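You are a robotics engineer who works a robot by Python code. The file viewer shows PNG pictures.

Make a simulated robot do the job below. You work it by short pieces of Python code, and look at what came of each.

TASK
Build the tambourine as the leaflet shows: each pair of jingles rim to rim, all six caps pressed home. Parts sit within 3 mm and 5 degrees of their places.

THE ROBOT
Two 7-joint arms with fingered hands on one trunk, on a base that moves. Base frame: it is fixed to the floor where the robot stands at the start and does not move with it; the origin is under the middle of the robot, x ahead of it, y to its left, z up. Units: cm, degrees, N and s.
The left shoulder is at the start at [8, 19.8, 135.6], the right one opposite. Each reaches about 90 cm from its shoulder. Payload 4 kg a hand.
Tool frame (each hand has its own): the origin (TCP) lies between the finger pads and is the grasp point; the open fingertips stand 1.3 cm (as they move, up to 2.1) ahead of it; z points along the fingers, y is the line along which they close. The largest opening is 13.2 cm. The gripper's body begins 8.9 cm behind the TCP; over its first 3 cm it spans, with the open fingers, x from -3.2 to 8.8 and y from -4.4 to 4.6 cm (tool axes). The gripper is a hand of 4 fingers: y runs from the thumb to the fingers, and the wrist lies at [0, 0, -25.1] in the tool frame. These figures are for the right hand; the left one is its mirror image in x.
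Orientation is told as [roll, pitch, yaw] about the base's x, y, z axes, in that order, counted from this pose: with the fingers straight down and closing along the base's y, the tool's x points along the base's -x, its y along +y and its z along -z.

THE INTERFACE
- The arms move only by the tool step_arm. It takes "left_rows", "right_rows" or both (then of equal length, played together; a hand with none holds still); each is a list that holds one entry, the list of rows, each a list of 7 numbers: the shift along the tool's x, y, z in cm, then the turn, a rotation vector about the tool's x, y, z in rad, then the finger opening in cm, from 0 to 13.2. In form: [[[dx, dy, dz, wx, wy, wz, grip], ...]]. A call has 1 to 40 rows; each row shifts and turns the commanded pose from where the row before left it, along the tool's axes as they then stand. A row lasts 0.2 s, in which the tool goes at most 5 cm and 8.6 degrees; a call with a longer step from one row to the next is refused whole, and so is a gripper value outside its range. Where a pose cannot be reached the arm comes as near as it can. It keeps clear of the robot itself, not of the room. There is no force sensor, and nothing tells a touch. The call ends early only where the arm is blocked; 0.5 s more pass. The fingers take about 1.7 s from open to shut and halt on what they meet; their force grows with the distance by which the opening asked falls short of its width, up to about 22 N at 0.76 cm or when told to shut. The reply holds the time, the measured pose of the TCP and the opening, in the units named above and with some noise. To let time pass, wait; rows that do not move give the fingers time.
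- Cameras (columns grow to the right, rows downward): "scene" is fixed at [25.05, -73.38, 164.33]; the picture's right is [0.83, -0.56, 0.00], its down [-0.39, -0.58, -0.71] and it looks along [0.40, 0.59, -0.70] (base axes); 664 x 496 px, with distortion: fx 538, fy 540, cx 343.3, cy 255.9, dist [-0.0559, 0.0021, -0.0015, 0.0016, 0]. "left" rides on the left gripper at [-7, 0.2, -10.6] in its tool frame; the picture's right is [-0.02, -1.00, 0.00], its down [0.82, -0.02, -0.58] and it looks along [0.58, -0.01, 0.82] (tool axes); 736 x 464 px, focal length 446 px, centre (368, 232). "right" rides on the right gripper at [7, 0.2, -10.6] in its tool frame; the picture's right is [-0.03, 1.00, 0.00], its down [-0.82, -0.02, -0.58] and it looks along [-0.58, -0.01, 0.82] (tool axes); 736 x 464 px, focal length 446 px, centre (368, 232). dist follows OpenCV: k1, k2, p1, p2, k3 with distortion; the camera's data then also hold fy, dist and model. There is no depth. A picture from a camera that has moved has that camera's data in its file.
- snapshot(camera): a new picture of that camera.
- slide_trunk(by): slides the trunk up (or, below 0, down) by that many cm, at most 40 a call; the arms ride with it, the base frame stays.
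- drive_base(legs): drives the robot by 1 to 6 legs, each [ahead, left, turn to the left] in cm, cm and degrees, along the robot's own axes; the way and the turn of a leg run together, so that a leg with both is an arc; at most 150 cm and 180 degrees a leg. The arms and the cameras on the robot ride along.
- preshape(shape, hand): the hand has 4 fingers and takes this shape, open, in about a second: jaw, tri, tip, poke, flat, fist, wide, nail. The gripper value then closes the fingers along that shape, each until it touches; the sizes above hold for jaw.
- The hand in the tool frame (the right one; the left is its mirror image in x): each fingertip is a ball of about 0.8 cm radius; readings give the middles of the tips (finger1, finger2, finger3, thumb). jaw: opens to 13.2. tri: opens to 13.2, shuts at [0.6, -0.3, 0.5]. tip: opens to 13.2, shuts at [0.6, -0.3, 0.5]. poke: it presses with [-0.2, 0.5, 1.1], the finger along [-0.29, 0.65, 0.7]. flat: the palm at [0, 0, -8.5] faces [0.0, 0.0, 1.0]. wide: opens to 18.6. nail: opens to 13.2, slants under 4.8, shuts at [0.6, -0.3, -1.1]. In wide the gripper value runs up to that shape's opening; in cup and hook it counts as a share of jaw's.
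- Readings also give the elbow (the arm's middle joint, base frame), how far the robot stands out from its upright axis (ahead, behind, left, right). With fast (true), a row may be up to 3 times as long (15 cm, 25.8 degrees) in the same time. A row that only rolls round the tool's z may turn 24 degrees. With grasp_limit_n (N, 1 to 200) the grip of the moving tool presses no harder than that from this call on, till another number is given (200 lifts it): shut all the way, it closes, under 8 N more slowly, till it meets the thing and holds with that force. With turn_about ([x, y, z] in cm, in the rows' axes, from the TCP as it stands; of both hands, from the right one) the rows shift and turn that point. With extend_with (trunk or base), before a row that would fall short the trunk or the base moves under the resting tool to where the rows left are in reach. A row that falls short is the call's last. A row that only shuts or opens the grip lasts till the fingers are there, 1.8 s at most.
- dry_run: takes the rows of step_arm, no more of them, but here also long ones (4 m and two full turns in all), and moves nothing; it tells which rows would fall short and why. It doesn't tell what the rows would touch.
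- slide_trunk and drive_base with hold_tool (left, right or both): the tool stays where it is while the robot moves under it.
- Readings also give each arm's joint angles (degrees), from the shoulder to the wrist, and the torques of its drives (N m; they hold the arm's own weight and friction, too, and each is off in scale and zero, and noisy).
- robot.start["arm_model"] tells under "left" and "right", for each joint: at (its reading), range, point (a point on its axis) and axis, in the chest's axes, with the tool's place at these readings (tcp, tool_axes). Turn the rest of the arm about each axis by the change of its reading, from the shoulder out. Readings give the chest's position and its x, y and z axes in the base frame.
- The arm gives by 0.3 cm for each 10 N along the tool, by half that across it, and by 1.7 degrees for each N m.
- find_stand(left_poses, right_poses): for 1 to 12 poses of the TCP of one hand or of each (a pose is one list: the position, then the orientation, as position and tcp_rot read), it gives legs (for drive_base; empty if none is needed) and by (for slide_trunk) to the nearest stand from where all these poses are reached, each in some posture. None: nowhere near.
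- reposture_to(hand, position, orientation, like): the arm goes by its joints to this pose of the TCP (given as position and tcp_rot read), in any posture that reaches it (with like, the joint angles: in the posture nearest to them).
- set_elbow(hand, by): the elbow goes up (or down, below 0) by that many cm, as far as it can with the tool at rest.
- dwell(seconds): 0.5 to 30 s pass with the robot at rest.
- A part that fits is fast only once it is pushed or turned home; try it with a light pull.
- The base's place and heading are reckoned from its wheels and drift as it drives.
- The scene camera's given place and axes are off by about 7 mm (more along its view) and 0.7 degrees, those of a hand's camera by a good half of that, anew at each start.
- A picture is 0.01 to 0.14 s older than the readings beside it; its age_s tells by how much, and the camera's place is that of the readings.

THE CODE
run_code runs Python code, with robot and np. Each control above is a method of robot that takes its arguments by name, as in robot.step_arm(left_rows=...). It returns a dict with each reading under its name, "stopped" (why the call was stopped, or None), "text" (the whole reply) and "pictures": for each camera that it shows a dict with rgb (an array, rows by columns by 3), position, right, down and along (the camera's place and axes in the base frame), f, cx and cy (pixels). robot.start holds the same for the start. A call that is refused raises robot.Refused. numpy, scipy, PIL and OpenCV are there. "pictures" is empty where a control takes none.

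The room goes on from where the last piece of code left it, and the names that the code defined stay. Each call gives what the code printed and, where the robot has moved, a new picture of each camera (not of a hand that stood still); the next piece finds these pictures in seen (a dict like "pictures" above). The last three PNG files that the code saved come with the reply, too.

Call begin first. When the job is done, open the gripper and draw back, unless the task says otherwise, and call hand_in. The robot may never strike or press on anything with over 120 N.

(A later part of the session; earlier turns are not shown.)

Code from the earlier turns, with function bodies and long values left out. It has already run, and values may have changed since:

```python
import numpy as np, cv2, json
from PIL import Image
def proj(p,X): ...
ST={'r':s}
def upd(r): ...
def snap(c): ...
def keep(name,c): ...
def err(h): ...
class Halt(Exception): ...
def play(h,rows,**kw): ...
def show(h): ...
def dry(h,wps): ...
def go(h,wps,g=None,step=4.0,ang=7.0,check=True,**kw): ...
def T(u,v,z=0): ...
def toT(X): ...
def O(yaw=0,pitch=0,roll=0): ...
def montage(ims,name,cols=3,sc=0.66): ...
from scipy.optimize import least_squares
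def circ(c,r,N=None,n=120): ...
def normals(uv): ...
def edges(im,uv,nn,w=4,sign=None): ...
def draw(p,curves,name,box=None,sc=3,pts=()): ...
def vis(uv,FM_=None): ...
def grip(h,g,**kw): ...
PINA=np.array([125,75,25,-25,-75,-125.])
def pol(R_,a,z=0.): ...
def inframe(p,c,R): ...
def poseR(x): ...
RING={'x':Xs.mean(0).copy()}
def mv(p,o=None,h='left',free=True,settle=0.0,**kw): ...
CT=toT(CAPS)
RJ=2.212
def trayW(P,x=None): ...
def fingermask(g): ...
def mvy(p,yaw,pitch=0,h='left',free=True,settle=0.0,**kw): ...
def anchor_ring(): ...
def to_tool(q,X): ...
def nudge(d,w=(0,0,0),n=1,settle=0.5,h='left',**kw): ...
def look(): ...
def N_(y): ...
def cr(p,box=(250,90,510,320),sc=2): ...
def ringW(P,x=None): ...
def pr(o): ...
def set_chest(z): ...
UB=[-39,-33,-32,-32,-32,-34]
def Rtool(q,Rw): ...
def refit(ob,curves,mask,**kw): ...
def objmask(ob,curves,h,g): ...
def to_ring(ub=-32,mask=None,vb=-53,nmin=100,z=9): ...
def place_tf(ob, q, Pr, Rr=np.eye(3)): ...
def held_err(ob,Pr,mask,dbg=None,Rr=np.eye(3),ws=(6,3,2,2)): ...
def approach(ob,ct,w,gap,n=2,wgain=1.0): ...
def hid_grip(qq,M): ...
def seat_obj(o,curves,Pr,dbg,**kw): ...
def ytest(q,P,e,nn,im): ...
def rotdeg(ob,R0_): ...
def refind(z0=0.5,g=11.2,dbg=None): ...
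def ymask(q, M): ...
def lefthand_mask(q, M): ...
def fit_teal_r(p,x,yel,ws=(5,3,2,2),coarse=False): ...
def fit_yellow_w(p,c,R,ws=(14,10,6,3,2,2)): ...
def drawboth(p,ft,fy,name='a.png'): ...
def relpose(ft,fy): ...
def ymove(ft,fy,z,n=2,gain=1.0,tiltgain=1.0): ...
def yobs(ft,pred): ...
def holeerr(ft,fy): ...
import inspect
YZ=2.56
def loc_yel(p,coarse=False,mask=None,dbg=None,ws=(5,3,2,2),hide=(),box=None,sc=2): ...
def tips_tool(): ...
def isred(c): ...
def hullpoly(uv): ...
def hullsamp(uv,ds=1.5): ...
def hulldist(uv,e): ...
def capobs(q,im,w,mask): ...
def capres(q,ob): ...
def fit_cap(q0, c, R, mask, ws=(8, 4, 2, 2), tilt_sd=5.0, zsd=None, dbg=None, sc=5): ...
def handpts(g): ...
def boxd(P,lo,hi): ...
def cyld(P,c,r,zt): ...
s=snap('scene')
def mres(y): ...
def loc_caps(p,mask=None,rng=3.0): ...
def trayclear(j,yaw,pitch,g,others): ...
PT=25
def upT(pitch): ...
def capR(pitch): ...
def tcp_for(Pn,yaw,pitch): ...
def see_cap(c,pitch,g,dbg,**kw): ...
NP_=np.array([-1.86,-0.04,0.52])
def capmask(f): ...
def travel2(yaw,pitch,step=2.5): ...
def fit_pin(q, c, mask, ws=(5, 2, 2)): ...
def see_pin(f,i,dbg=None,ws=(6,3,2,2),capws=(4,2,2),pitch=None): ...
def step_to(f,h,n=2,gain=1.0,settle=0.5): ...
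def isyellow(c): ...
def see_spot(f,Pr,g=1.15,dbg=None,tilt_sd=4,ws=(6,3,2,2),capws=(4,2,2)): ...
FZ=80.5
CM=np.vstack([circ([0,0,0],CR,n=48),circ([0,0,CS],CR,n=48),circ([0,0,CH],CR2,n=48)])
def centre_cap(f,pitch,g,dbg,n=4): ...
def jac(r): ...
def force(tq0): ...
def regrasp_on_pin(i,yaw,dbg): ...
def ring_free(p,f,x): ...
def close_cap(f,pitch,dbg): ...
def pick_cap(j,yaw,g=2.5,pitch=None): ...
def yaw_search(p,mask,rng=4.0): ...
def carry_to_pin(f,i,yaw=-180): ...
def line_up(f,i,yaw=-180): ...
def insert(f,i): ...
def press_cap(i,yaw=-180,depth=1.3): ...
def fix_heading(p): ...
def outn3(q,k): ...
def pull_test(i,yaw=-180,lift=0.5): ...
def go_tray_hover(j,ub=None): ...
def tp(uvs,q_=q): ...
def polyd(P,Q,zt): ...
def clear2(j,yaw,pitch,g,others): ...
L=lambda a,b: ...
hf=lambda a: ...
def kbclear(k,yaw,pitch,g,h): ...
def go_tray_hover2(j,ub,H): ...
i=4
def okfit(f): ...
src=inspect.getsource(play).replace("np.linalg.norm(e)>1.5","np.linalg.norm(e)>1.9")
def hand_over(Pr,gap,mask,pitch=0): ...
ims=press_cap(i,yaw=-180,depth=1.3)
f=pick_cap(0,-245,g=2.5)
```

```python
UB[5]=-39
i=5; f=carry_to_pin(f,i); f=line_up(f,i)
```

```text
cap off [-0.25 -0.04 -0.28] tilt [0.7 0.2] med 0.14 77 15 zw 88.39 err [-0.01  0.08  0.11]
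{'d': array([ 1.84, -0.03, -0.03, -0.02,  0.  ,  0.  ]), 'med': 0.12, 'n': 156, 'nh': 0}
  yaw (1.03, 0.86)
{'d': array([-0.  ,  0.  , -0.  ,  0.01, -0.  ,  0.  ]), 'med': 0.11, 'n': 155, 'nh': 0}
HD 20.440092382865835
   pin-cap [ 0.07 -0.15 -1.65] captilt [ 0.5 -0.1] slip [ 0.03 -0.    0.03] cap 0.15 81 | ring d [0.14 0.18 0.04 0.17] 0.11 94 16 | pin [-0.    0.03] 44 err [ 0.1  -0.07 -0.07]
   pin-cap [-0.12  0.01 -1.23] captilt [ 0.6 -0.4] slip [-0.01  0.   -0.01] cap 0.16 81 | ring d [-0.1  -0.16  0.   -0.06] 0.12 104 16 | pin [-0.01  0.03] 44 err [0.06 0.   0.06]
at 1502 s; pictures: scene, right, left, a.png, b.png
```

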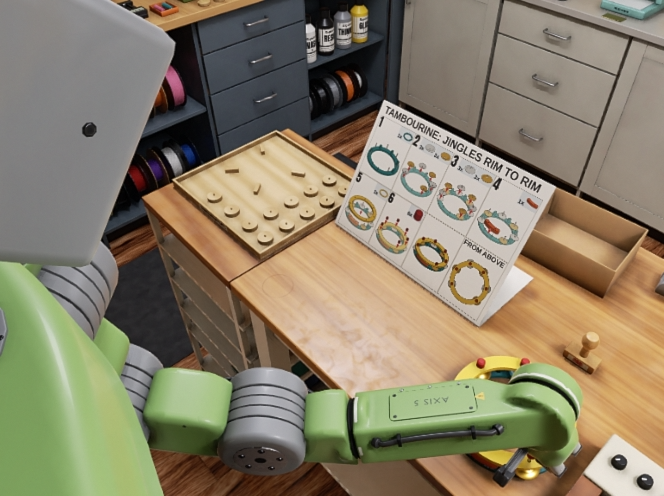

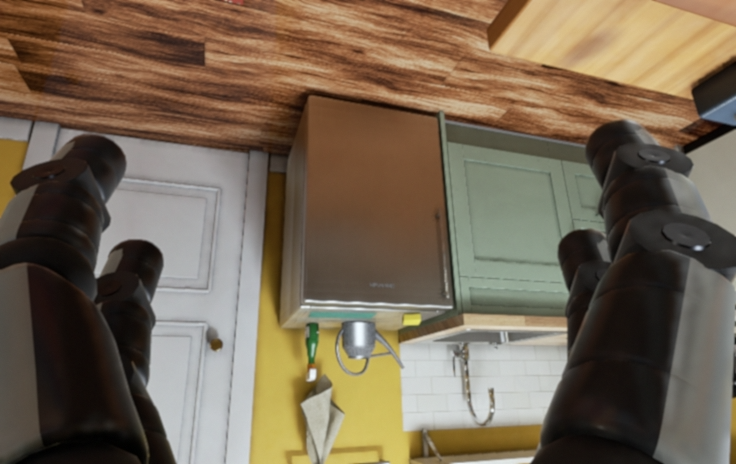

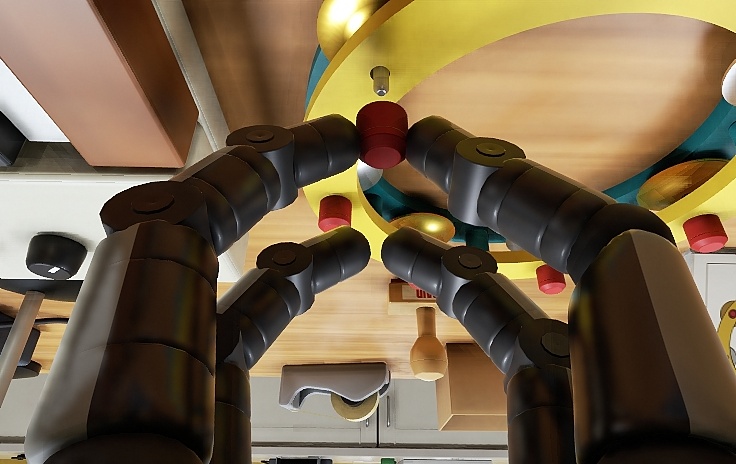

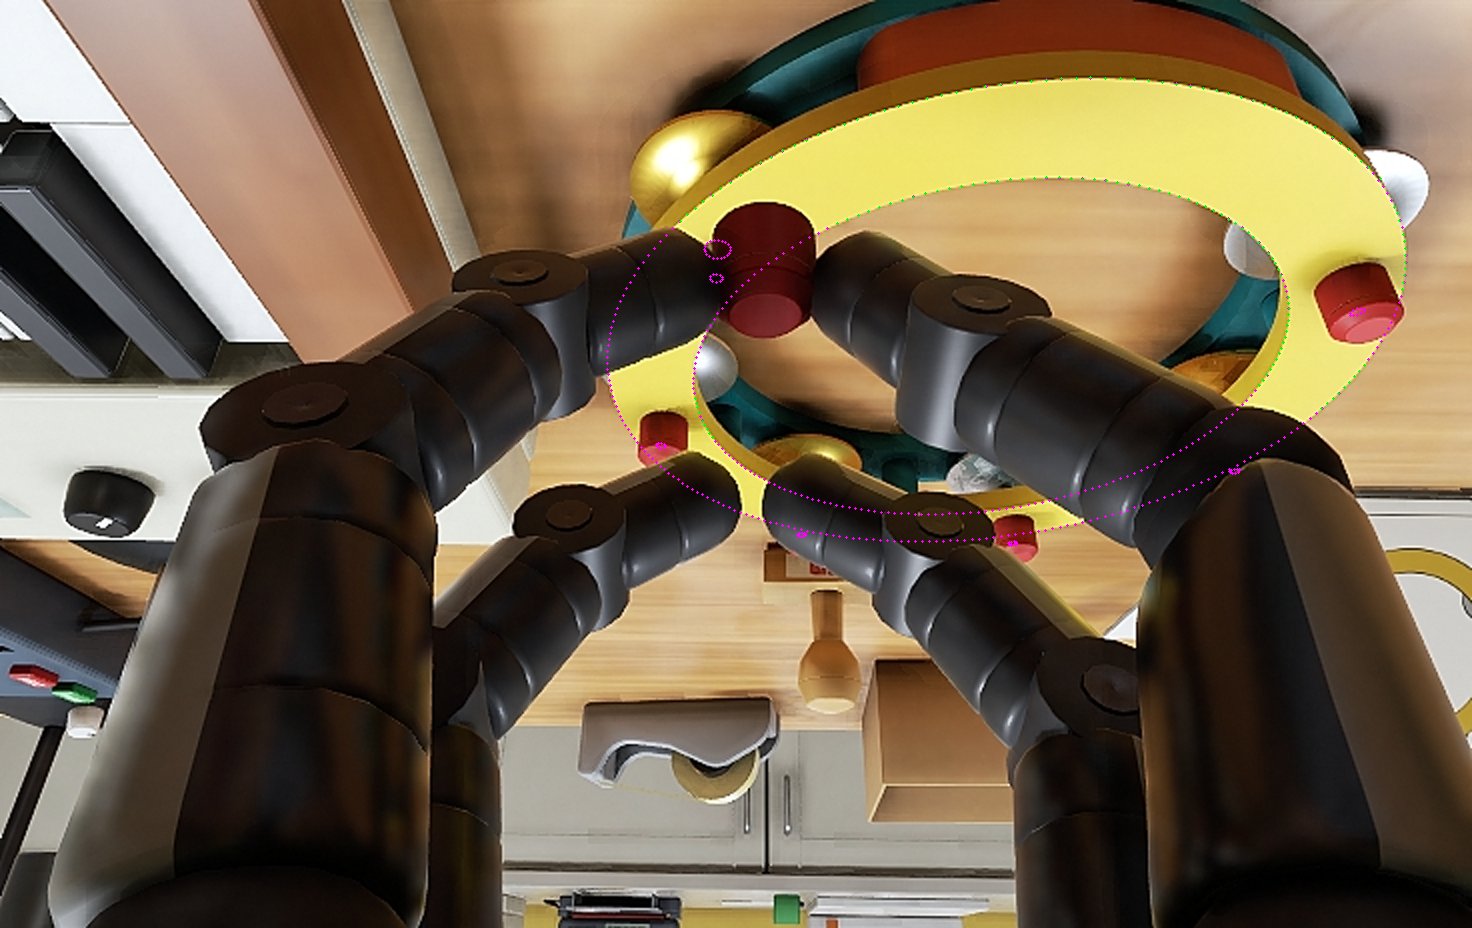

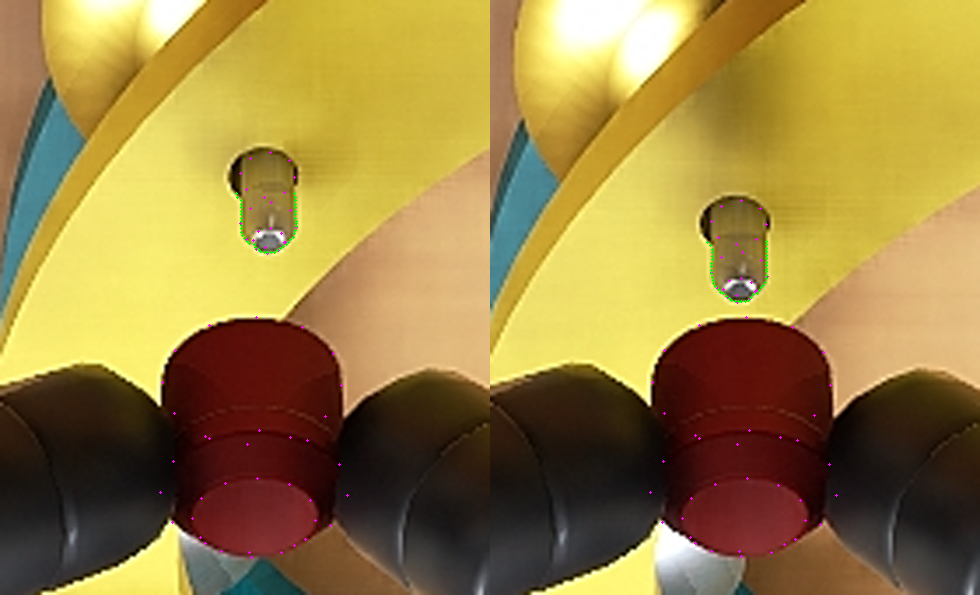

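```python
f=insert(f,i)
if abs(f['e'][2])<0.15 and np.linalg.norm(f['e'][:2])<0.2:
    ims=press_cap(i,depth=1.35); montage(ims,'a.png',2,1); gap=pull_test(i)
```

```text
pin-cap [ 0.04 -0.05 -0.61] captilt [-0.5 -0.3] slip [0.05 0.05 0.07] cap 0.13 83 | ring d [0.04 0.1  0.12 0.3 ] 0.12 81 9 | pin [-0.    0.05] 19 err [0.15 0.1  0.04]
   pin-cap [-0.05 -0.01 -0.2 ] captilt [-0.5 -0.3] slip [0.01 0.   0.01] cap 0.13 63 | ring d [-0.14  0.06 -0.08  0.03] 0.14 74 2 | pin None 0 err [ 0.13 -0.09  0.08]
   pin-cap [ 0.   -0.05  0.2 ] captilt [-0.9 -0.1] slip [ 0.   -0.01  0.01] cap 0.11 70 | ring d [ 0.18 -0.15 -0.06 -0.  ] 0.18 74 0 | pin None 0 err [ 0.17 -0.03  0.02]
   pin-cap [-0.02  0.    0.52] captilt [-0.7  0.3] slip [-0.01  0.01 -0.01] cap 0.19 76 | ring d [-0.04 -0.02  0.   -0.  ] 0.17 75 0 | pin None 0 err [ 0.07 -0.05  0.04]
   pin-cap [0.01 0.02 0.57] captilt [1.5 0.1] slip [-0.01 -0.02 -0.03] cap 0.16 80 | ring d [-0.02 -0.01  0.01  0.  ] 0.16 74 0 | pin None 0 err [ 0.07 -0.06  0.14]
   spot-cap [-0.2   0.07  0.01] captilt [  0.3 -10.3] slip [ 0.18 -0.02 -0.31] cap 0.19 117 | ring d [ 0.02  0.01 -0.01 -0.  ] 0.16 70 0 err [ 0.07 -0.06  0.14]
   spot-cap [-0.05  0.06  0.03] captilt [ 0.  -0.4] slip [-0.1   0.07  0.13] cap 0.14 111 | ring d [0.05 0.05 0.07 0.  ] 0.1 66 0 err [ 0.1   0.14 -0.09]
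   top-tips [ 0.01 -0.09 -1.55] ring d [-0.1   0.14  0.02  0.  ] 0.12 148 0 err [ 0.19  0.06 -0.09]
   top-tips [-0.01 -0.08 -0.5 ] ring d [-0.07 -0.15  0.03  0.  ] 0.12 141 0 err [ 0.08 -0.14  0.08]
   top-tips [ 0.07 -0.07 -0.04] ring d [ 0.19 -0.02 -0.03 -0.  ] 0.1 127 0 err [ 0.07 -0.2   0.28]
   F [0.3 0.6 4.6]
   top-tips [0.15 0.04 0.06] ring d [-0.18  0.03  0.05  0.  ] 0.09 128 0 err [ 0.23 -0.04  1.3 ]
   F [-1.   2.4 19.4]
   cap off [-0.17 -0.11 -1.89] tilt [-0.2 -0.4] med 0.16 104 23 zw 83.32 err [ 0.13 -0.    0.02]
   spot-cap [-0.05  0.03 -0.03] captilt [-0.1 -0.8] slip [ 0.01 -0.    0.  ] cap 0.13 101 | ring d [ 0.07 -0.02 -0.1   0.  ] 0.11 71 0 err [ 0.13 -0.    0.02]
   cap off [-0.18 -0.11 -1.9 ] tilt [-0.1 -0.3] med 0.17 107 23 zw 83.31 err [ 0.13 -0.    0.02]
   cap off [-0.04  0.06 -0.7 ] tilt [-0.1  0. ] med 0.15 116 22 zw 83.24 err [ 0.02  0.15 -0.02]
   cap off [-0.04  0.03 -0.26] tilt [0. 0.] med 0.14 111 21 zw 83.37 err [ 0.06 -0.09 -0.01]
   cap off [-0.16  0.   -0.19] tilt [-0.   0.1] med 0.15 119 21 zw 83.18 err [-0.07 -0.01  0.11]
   cap off [-0.07  0.04 -0.17] tilt [-0.1  0.1] med 0.16 114 21 zw 83.36 err [-0.05  0.07  0.06]
   spot-cap [-0.    0.03 -0.01] captilt [0.3 0.2] slip [ 0.02 -0.01 -0.01] cap 0.24 82 | ring d [-0.1   0.06  0.08  0.  ] 0.14 75 0 err [-0.03  0.05  0.1 ]
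   cap over ring top 0.01 ring tilt 0.09 centre z 83.37 cap z 83.4 0.15 77
   (points, start, gap, ring tilt, med) [(75, 'stayed', 0.02, 0.67, 0.16), (75, 'tilted', 0.02, 0.69, 0.14)] pull F [-0.2  0.4 -1.6] slip in fingers -0.06
   spot-cap [0.03 0.01 0.  ] captilt [-0.2 -0.3] slip [0.   0.03 0.12] cap 0.13 105 | ring d [ 0.15 -0.   -0.15  0.  ] 0.13 63 0 err [ 0.02 -0.04 -0.02]
at 1537 s; pictures: scene, left, a.png, b.png
```

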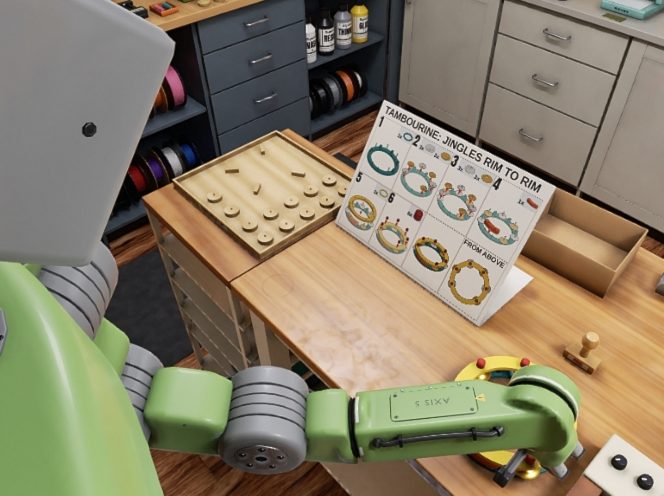

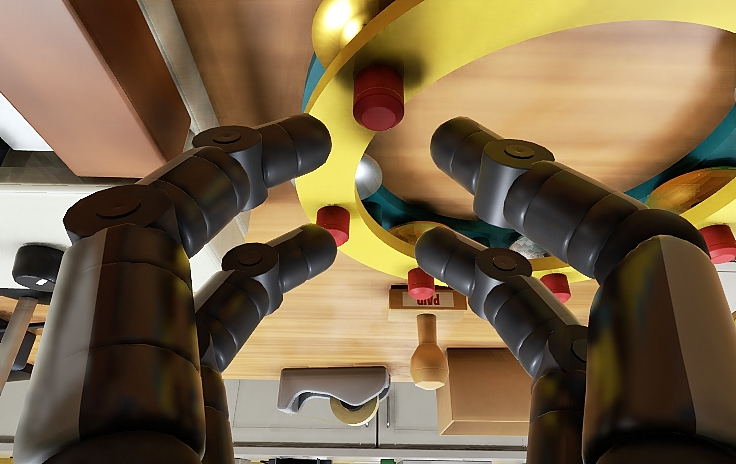

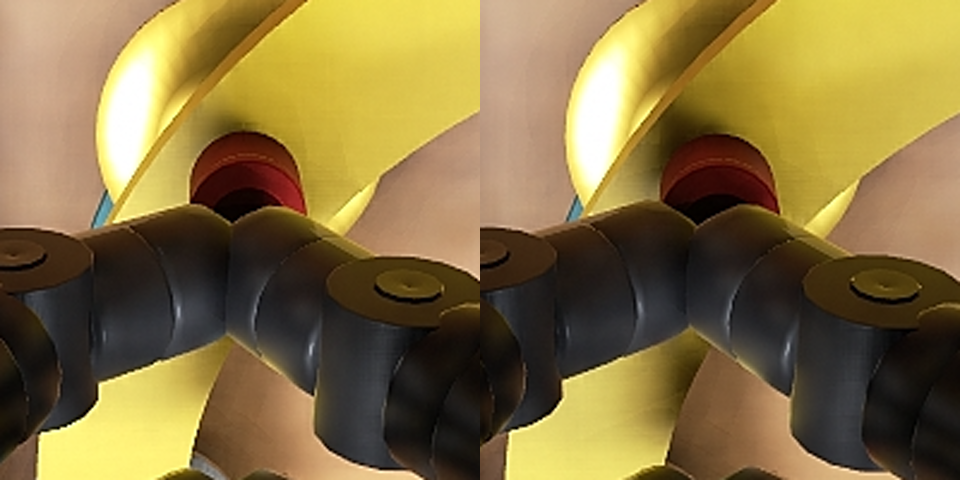

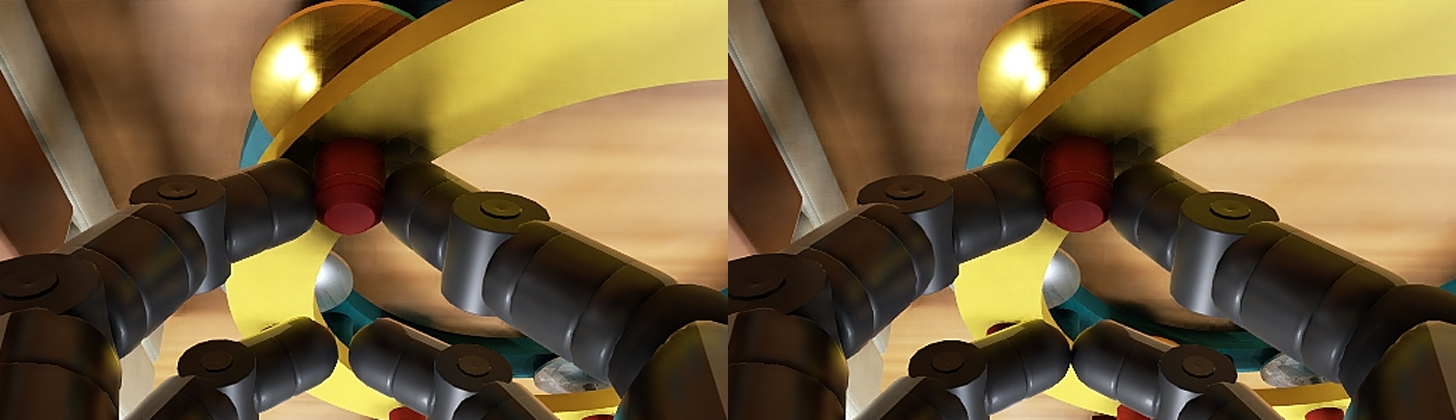

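```python
anchor_ring(); nudge(upT(PT)*4,n=3,settle=0)
mvy(T(12.5,-57.2,94.5),-180,0,step=3); grip('left',13.2,grasp_limit_n=200); upd(robot.dwell(seconds=0.6))
p=keep('final_top','left'); M=fingermask(13.2); o=loc_yel(p,False,M,ws=(10,6,3,2,2)); pr(o); anchor_ring(); qq=inframe(o['q'],*poseR(RING['x']))
for k in range(6):
    ff=fit_cap(qq,pol(9.24,PINA[k],YZ),np.eye(3),M,tilt_sd=10); print('cap',k,np.round(ff['dx'],2),ff['med'],ff['n'])
Image.fromarray(p['rgb'][::-1,::-1]).resize((1472,928),Image.BICUBIC).save('a.png')
go('left',[(T(10,-45,95),O(-200,15)),(T(13,-39,93),O(-240,35)),(T(14,-40,91),O(-262,50))],step=3)
print('elbow',toT(ST['r']['left_elbow']))
mv(T(14,-41,86.8),O(-262,54),step=1.5,settle=0.6); print('elbow',toT(ST['r']['left_elbow']))
p=keep('final_lowL','left'); xk=RING['x'].copy(); o=loc_yel(p,False,M,ws=(8,4,2,2)); pr(o); qL=inframe(o['q'],*poseR(RING['x'])); RING['x']=xk
cs=[circ(pol(9.24,a,0.62),RJ,n=60) for a in PINA]+[pol(9.24,a,YZ)+CM[::4] for a in PINA]
c_=proj(qL,[0,0,1.8]); bx=(int(c_[0]-195),int(c_[1]-85),int(c_[0]+195),int(c_[1]+80))
Image.fromarray(np.vstack([draw(qL,cs,None,bx,4)[::-1,::-1],cr(p,bx,4)[::-1,::-1]])).save('b.png')
```

```text
{'d': array([ 0.06, -0.13,  0.09, -0.03, -0.  ,  0.  ]), 'med': 0.11, 'n': 335, 'nh': 0}
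cap 0 [ 0.02  0.15 -0.23 -0.79  0.12] 0.1 70
cap 1 [ 0.13  0.17 -0.22 -0.78 -0.66] 0.1 58
cap 2 [ 0.18  0.12 -0.15  0.57 -2.1 ] 0.14 51
cap 3 [ 0.24  0.03 -0.22  0.49 -1.81] 0.12 55
cap 4 [ 0.13 -0.04 -0.19  0.73 -0.41] 0.11 52
cap 5 [ 0.06 -0.05 -0.27  0.66  0.1 ] 0.13 66
elbow [-18.86 -27.7  104.69]
elbow [-18.99 -27.6  103.58]
{'d': array([-0.04, -0.07, -0.12,  0.02, -0.07,  0.  ]), 'med': 0.16, 'n': 190, 'nh': 0}
at 1547 s; pictures: scene, left, a.png, b.png
```

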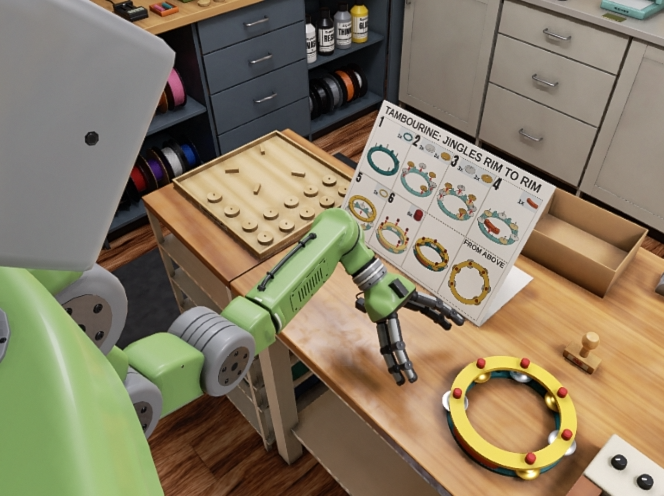

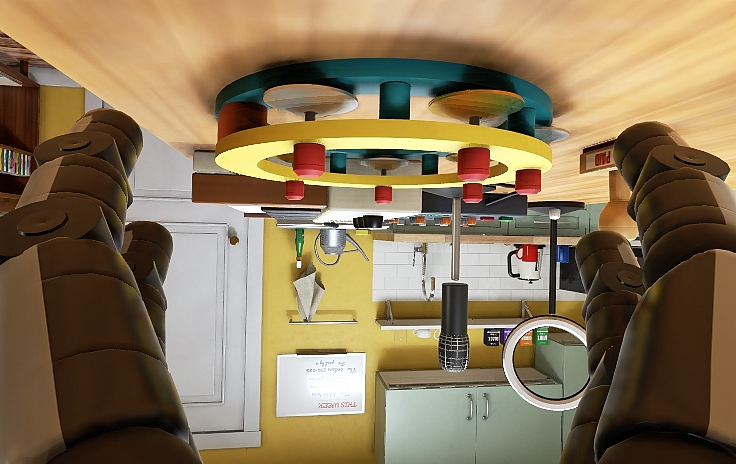

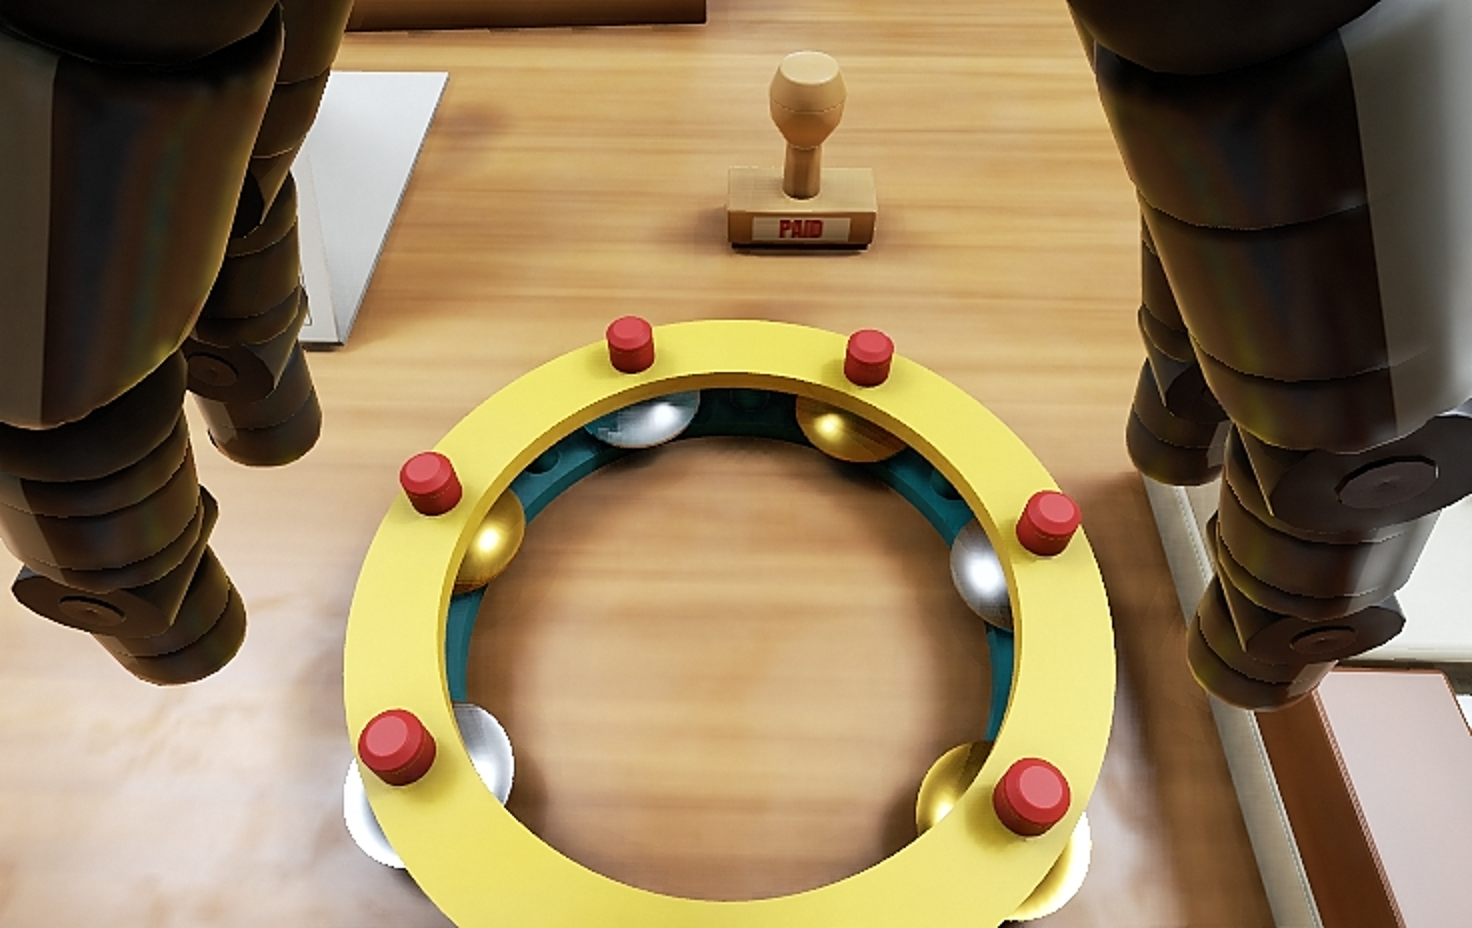

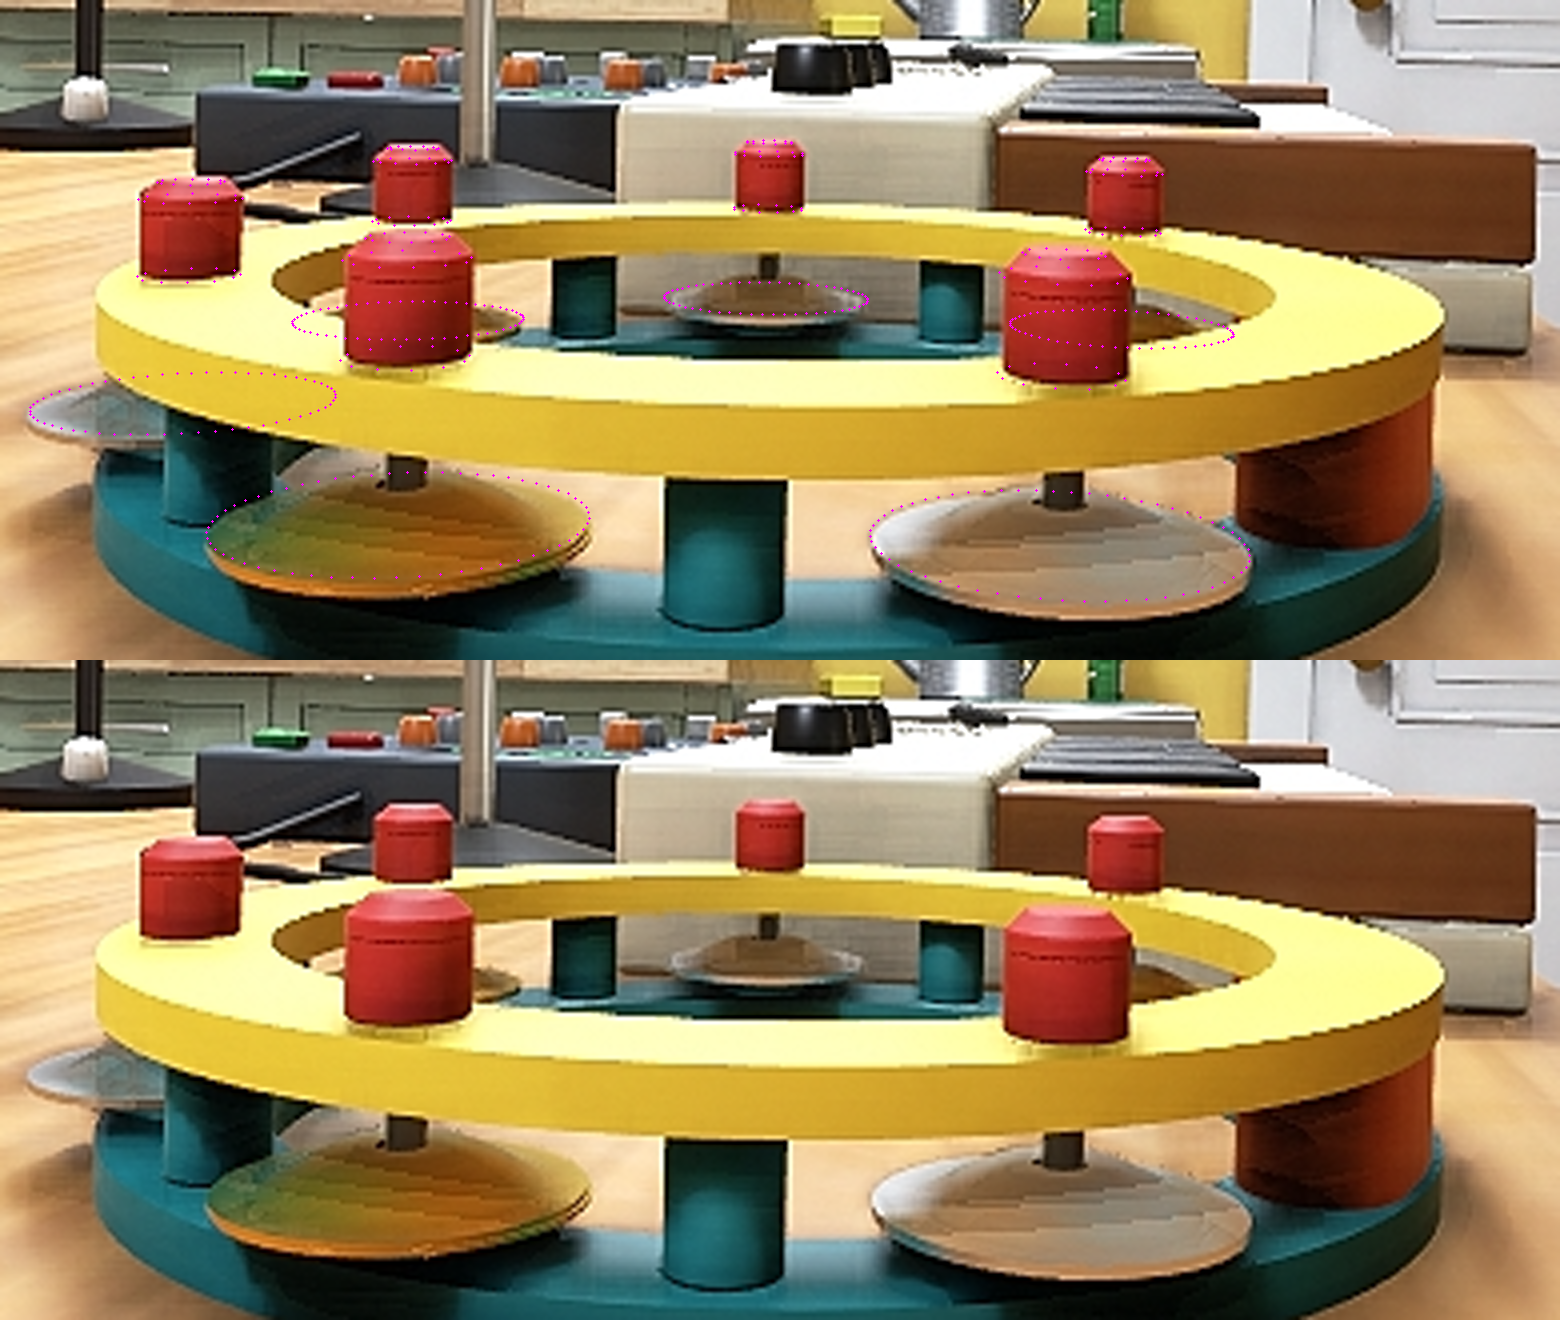

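```python
go('left',[(T(13,-40,91),O(-255,50)),(T(4,-46,92),O(-215,48)),(T(0,-55,91),O(-185,48))],step=3)
mv(T(0,-55.5,87.5),O(-183,50),step=1.5,settle=0.6); print('elbow',toT(ST['r']['left_elbow']))
p=keep('final_lowF','left'); xk=RING['x'].copy(); o=loc_yel(p,False,M,ws=(8,4,2,2)); pr(o); qF=inframe(o['q'],*poseR(RING['x'])); RING['x']=xk
def occl(q,X):
    # is the ring-frame point hidden by the yellow ring, a cap, a post or the grip?
    t=np.linspace(0.004,0.6,220)[None,:,None]; S=X[:,None]+(q['position']-X)[:,None]*t; r=np.hypot(S[...,0],S[...,1]); a=np.degrees(np.arctan2(S[...,1],S[...,0])); z=S[...,2]
    h=(r>7.9)&(r<10.57)&(z>1.65)&(z<YZ+0.12); h|=(r>8.0)&(r<10.5)&(abs(a)>142)&(z<1.8)
    for k in PINA:
        c=pol(9.24,k); h|=(np.hypot(S[...,0]-c[0],S[...,1]-c[1])<0.9)&(z>YZ)&(z<YZ+1.6)
    for k in (100,50,0,-50,-100):
        c=pol(9.24,k); h|=(np.hypot(S[...,0]-c[0],S[...,1]-c[1])<0.85)&(z<1.8)
    return h.any(1)
qs=[qq,qL,qF]; out=[]
for k in range(6):
    x=np.r_[pol(9.24,PINA[k],0.52),0,0]; c0=x.copy()
    for w in (4,2.5,1.5):
        D=[]
        for q in qs:
            X=circ(x[:3],RJ,N_(x),120); uv=proj(q,X); nn=normals(uv); e,g_=edges(q['rgb'],uv,nn,w); dirn=q['position']-x[:3]; el=dirn[2]/np.linalg.norm(dirn)
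            near=((X-x[:3])[:,:2]@dirn[:2]>-0.2*RJ*np.linalg.norm(dirn[:2]))|(el>0.6)
            D.append((q,e,nn,(g_>6)&vis(uv,M)&~occl(q,X)&near))
        so=least_squares(lambda y:np.concatenate([((proj(q,circ(y[:3],RJ,N_(y),120))-e)*nn).sum(1)[ok] for q,e,nn,ok in D]+[(y[:2]-c0[:2])/0.08]),x,loss='cauchy',f_scale=0.5); x=so.x
    print('pair',k,'xy off',np.round(x[:2]-c0[:2],2),'rim z',round(x[2],2),'tilt',round(float(np.degrees(np.arccos(N_(x)[2]/np.linalg.norm(N_(x))))),1),'pts',[int(d[3].sum()) for d in D],round(float(np.median(abs(so.fun))),2)); out.append(circ(x[:3],RJ,N_(x),50))
c_=proj(qF,[0,0,1.8]); bx=(int(c_[0]-215),max(0,int(c_[1]-110)),int(c_[0]+215),int(c_[1]+85))
Image.fromarray(np.vstack([draw(qF,out,None,bx,3.5)[::-1,::-1],cr(p,bx,3.5)[::-1,::-1]])).save('a.png')
```

```text
elbow [-35.4  -28.54 101.25]
{'d': array([-0.04,  0.07,  0.02,  0.01, -0.02, -0.  ]), 'med': 0.19, 'n': 330, 'nh': 0}
pair 0 xy off [-0.    0.06] rim z 0.44 tilt 0.5 pts [60, 62, 25] 0.23
pair 1 xy off [-0.04  0.04] rim z 0.5 tilt 2.4 pts [41, 65, 6] 0.23
pair 2 xy off [0.   0.07] rim z 0.53 tilt 3.2 pts [48, 27, 65] 0.22
pair 3 xy off [0.02 0.07] rim z 0.51 tilt 2.3 pts [48, 12, 67] 0.18
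pair 4 xy off [0.04 0.05] rim z 0.4 tilt 0.5 pts [41, 55, 3] 0.13
pair 5 xy off [0.02 0.04] rim z 0.48 tilt 1.5 pts [63, 0, 28] 0.17
at 1551 s; pictures: scene, left, a.png
```

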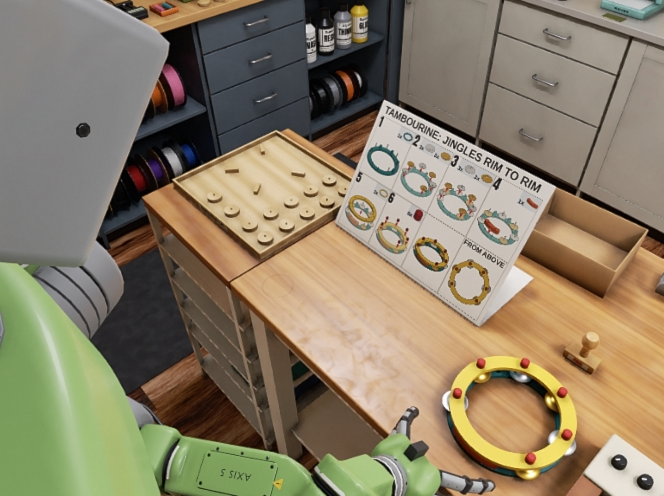

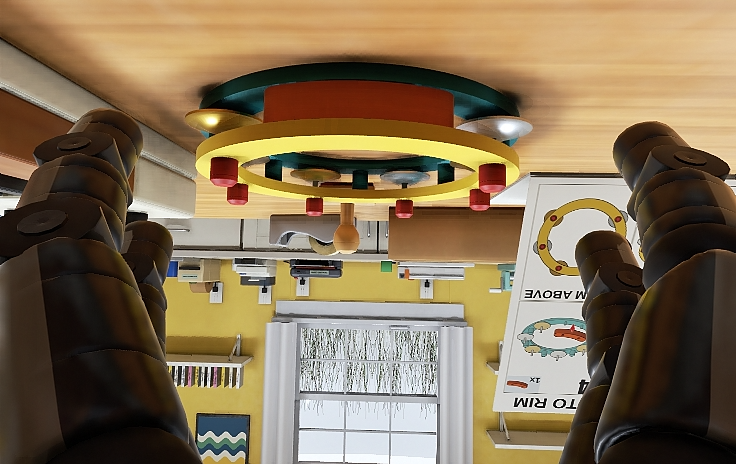

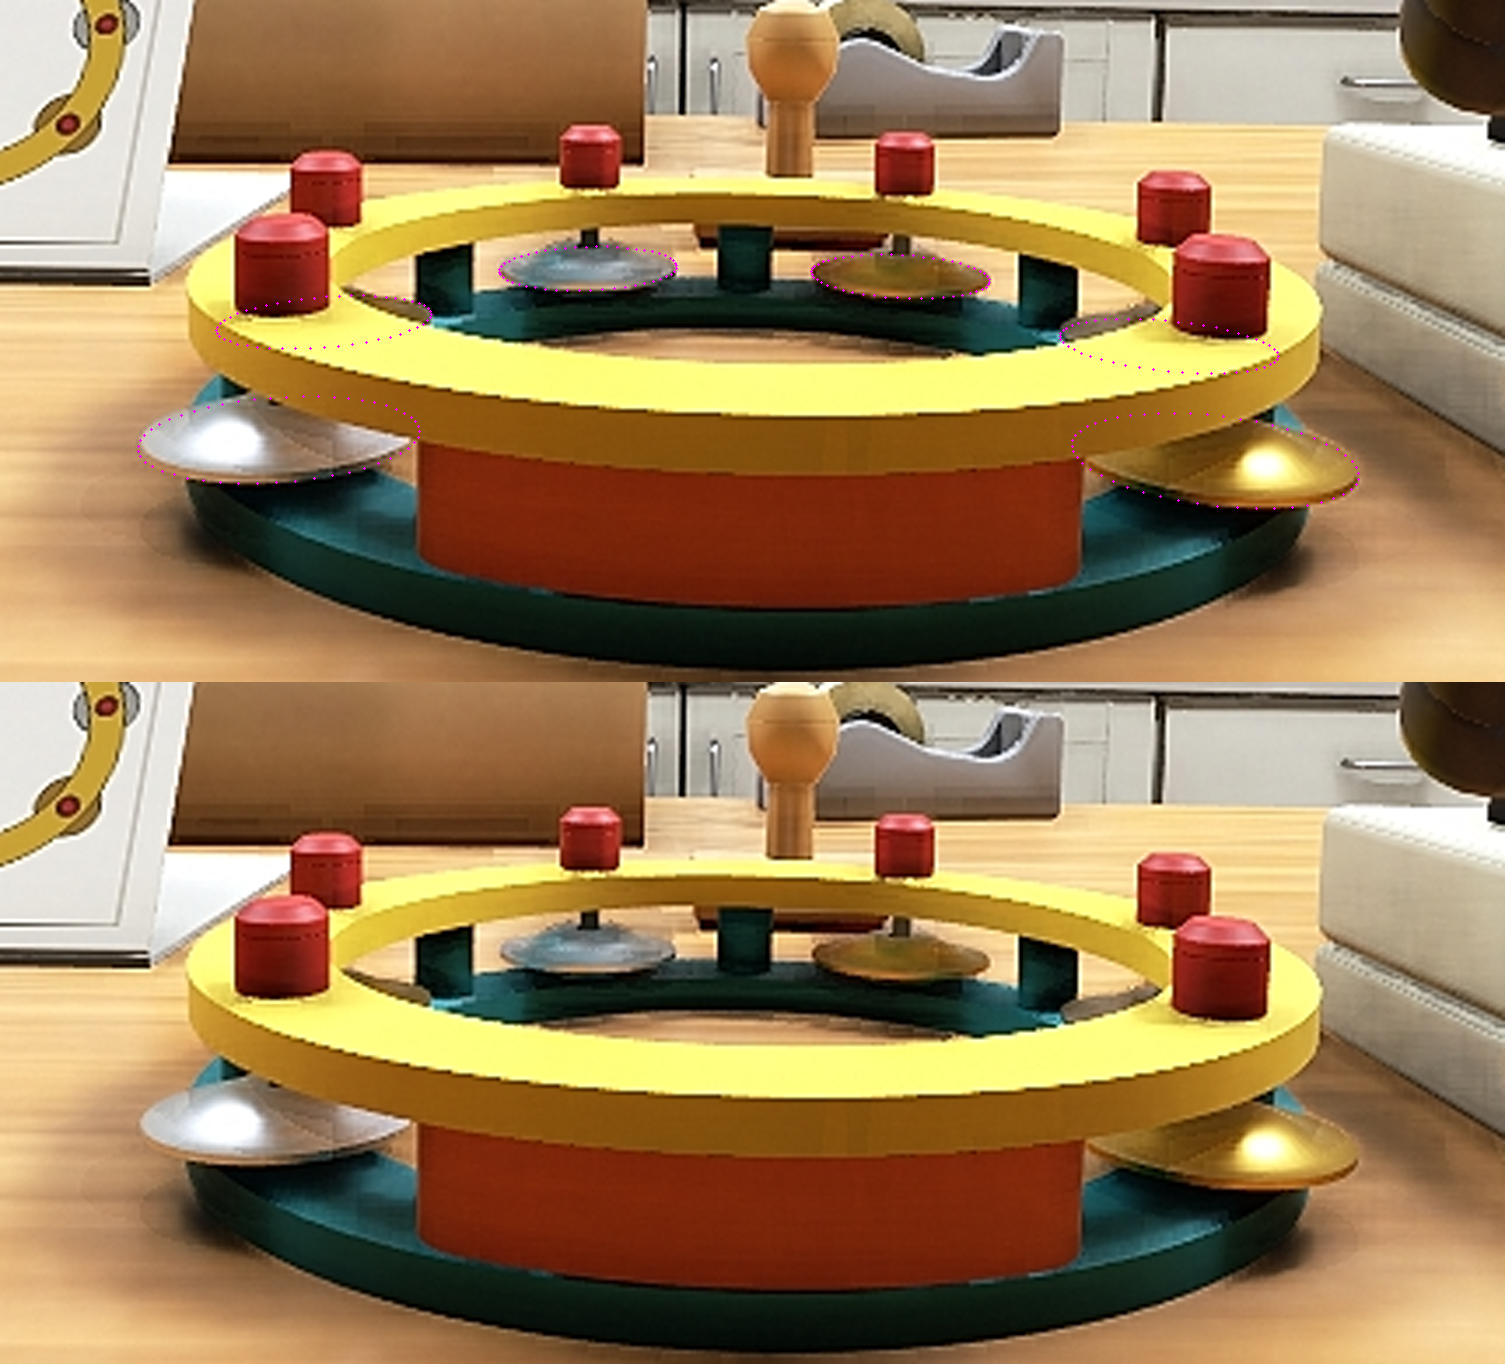

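```python
go('left',[(T(0,-55,93),O(-183,45)),(T(0,-45,100),O(-185,20)),(T(0,-30,104),O(-180,0))],step=3)
upd(robot.dwell(seconds=2)); show('left'); print(ST['r']['right_grip_width'],toT(ST['r']['right_position']))
s=snap('scene'); Image.fromarray(s['rgb']).resize((1328,992),Image.BICUBIC).save('a.png')
```

```text
Traceback (most recent call last):
  File "code178", line 1, in <module>
    go('left',[(T(0,-55,93),O(-183,45)),(T(0,-45,100),O(-185,20)),(T(0,-30,104),O(-180,0))],step=3)
    ~~^^^^^^^^^^^^^^^^^^^^^^^^^^^^^^^^^^^^^^^^^^^^^^^^^^^^^^^^^^^^^^^^^^^^^^^^^^^^^^^^^^^^^^^^^^^^^
  File "code11", line 7, in go
    if not t.startswith('every row'): raise Halt('dry: '+t)
                                      ^^^^^^^^^^^^^^^^^^^^^
Halt: dry: left hand would fall short: row 10, 11, 12, 13 (row 10: joint 3, 6 at its end (1 is at the shoulder); short by 1.7 cm and 3.0 degrees; the last pose is in reach with the trunk moved by 10.0 cm; with extend_with the robot looks for a place from which the rows are in reach)
left fingertips at the last pose, as now bent (base frame): [[51.8, -26.3, 103.4], [55.1, -25.0, 103.5], [49.8, -11.2, 103.5], [46.4, -12.5, 103.4]]
at 1551 s; pictures: scene
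```

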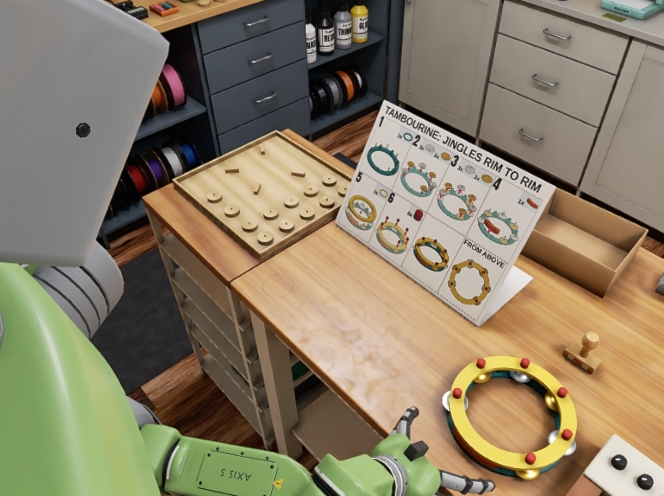

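```python
go('left',[(T(0,-55,92),O(-183,45)),(T(5,-45,94),O(-190,25)),(T(10,-30,95),O(-180,0))],step=3)
set_chest(ST['r']['chest position'][2]+8)
upd(robot.drive_base(legs=[[-10,8,0]])); upd(robot.dwell(seconds=2))
r=ST['r']; print(toT(r['left_position']),r['left_grip_width'],toT(r['right_position']),r['right_grip_width'])
s=snap('scene'); Image.fromarray(s['rgb']).resize((1328,992),Image.BICUBIC).save('a.png')
```

```text
[  0.15 -21.35 102.89] 13.21 [ -29.63 -100.88  115.28] 13.17
at 1560 s; pictures: scene, right, left, a.png
```

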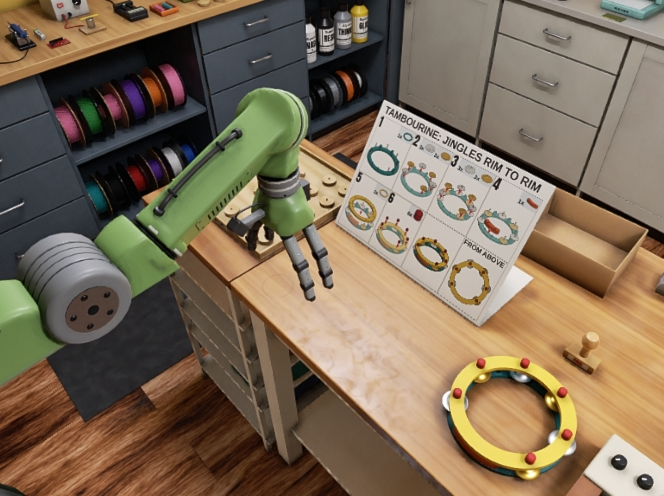

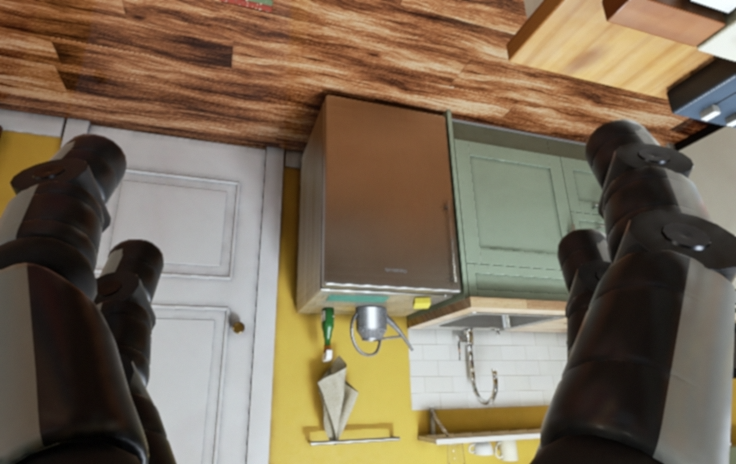

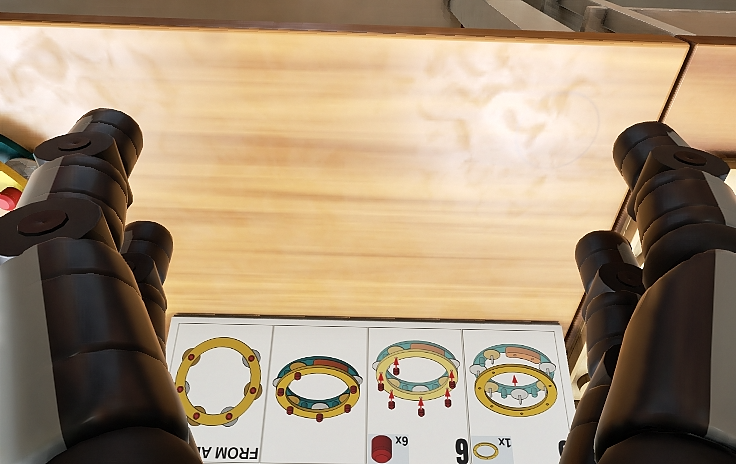

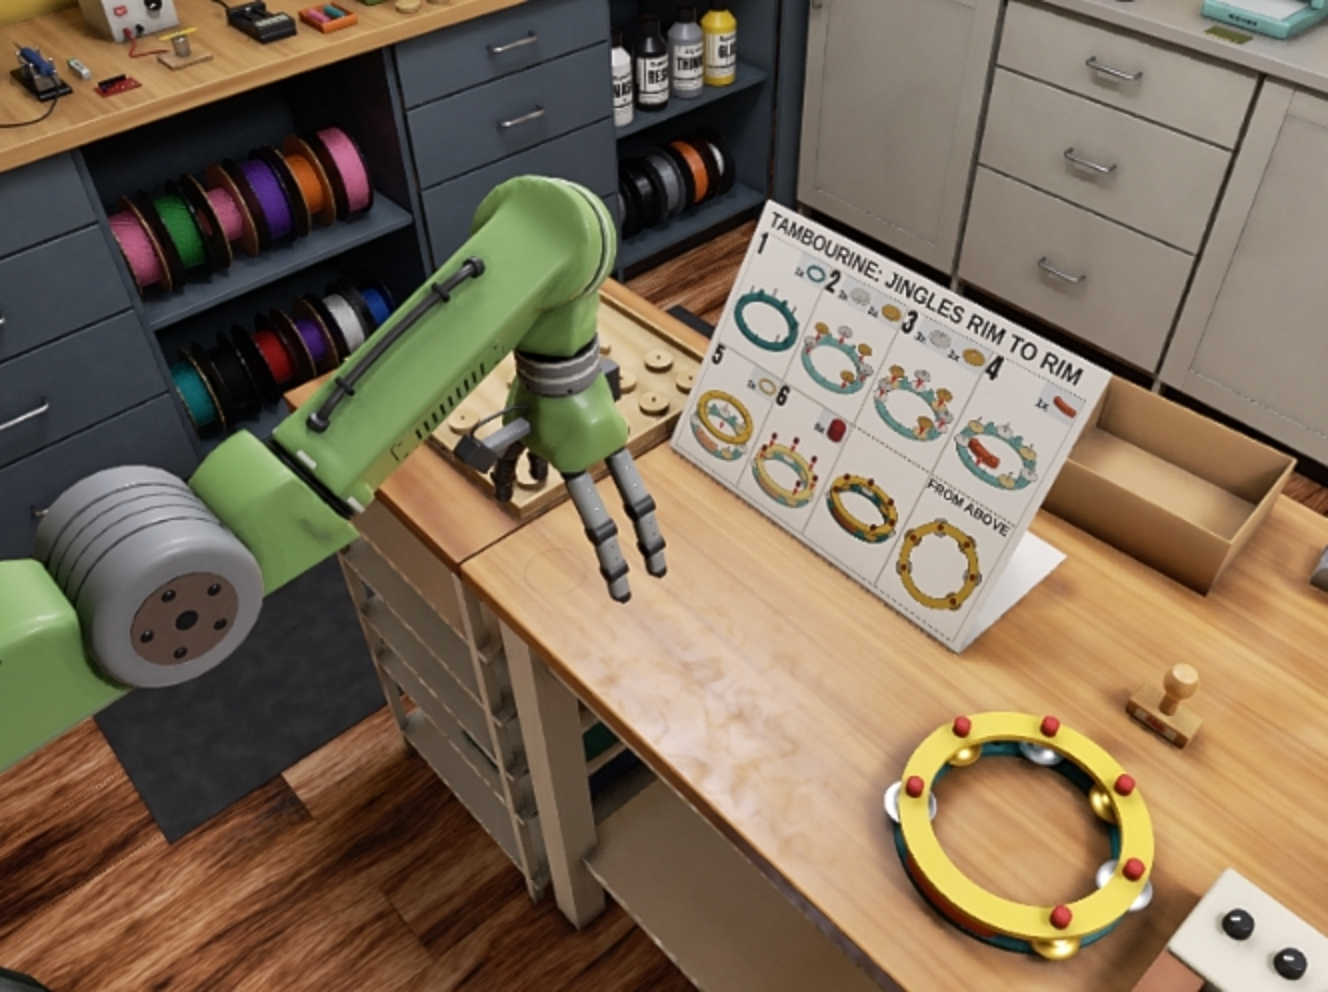

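Request:
hand_in()

```text
Handed in.
```

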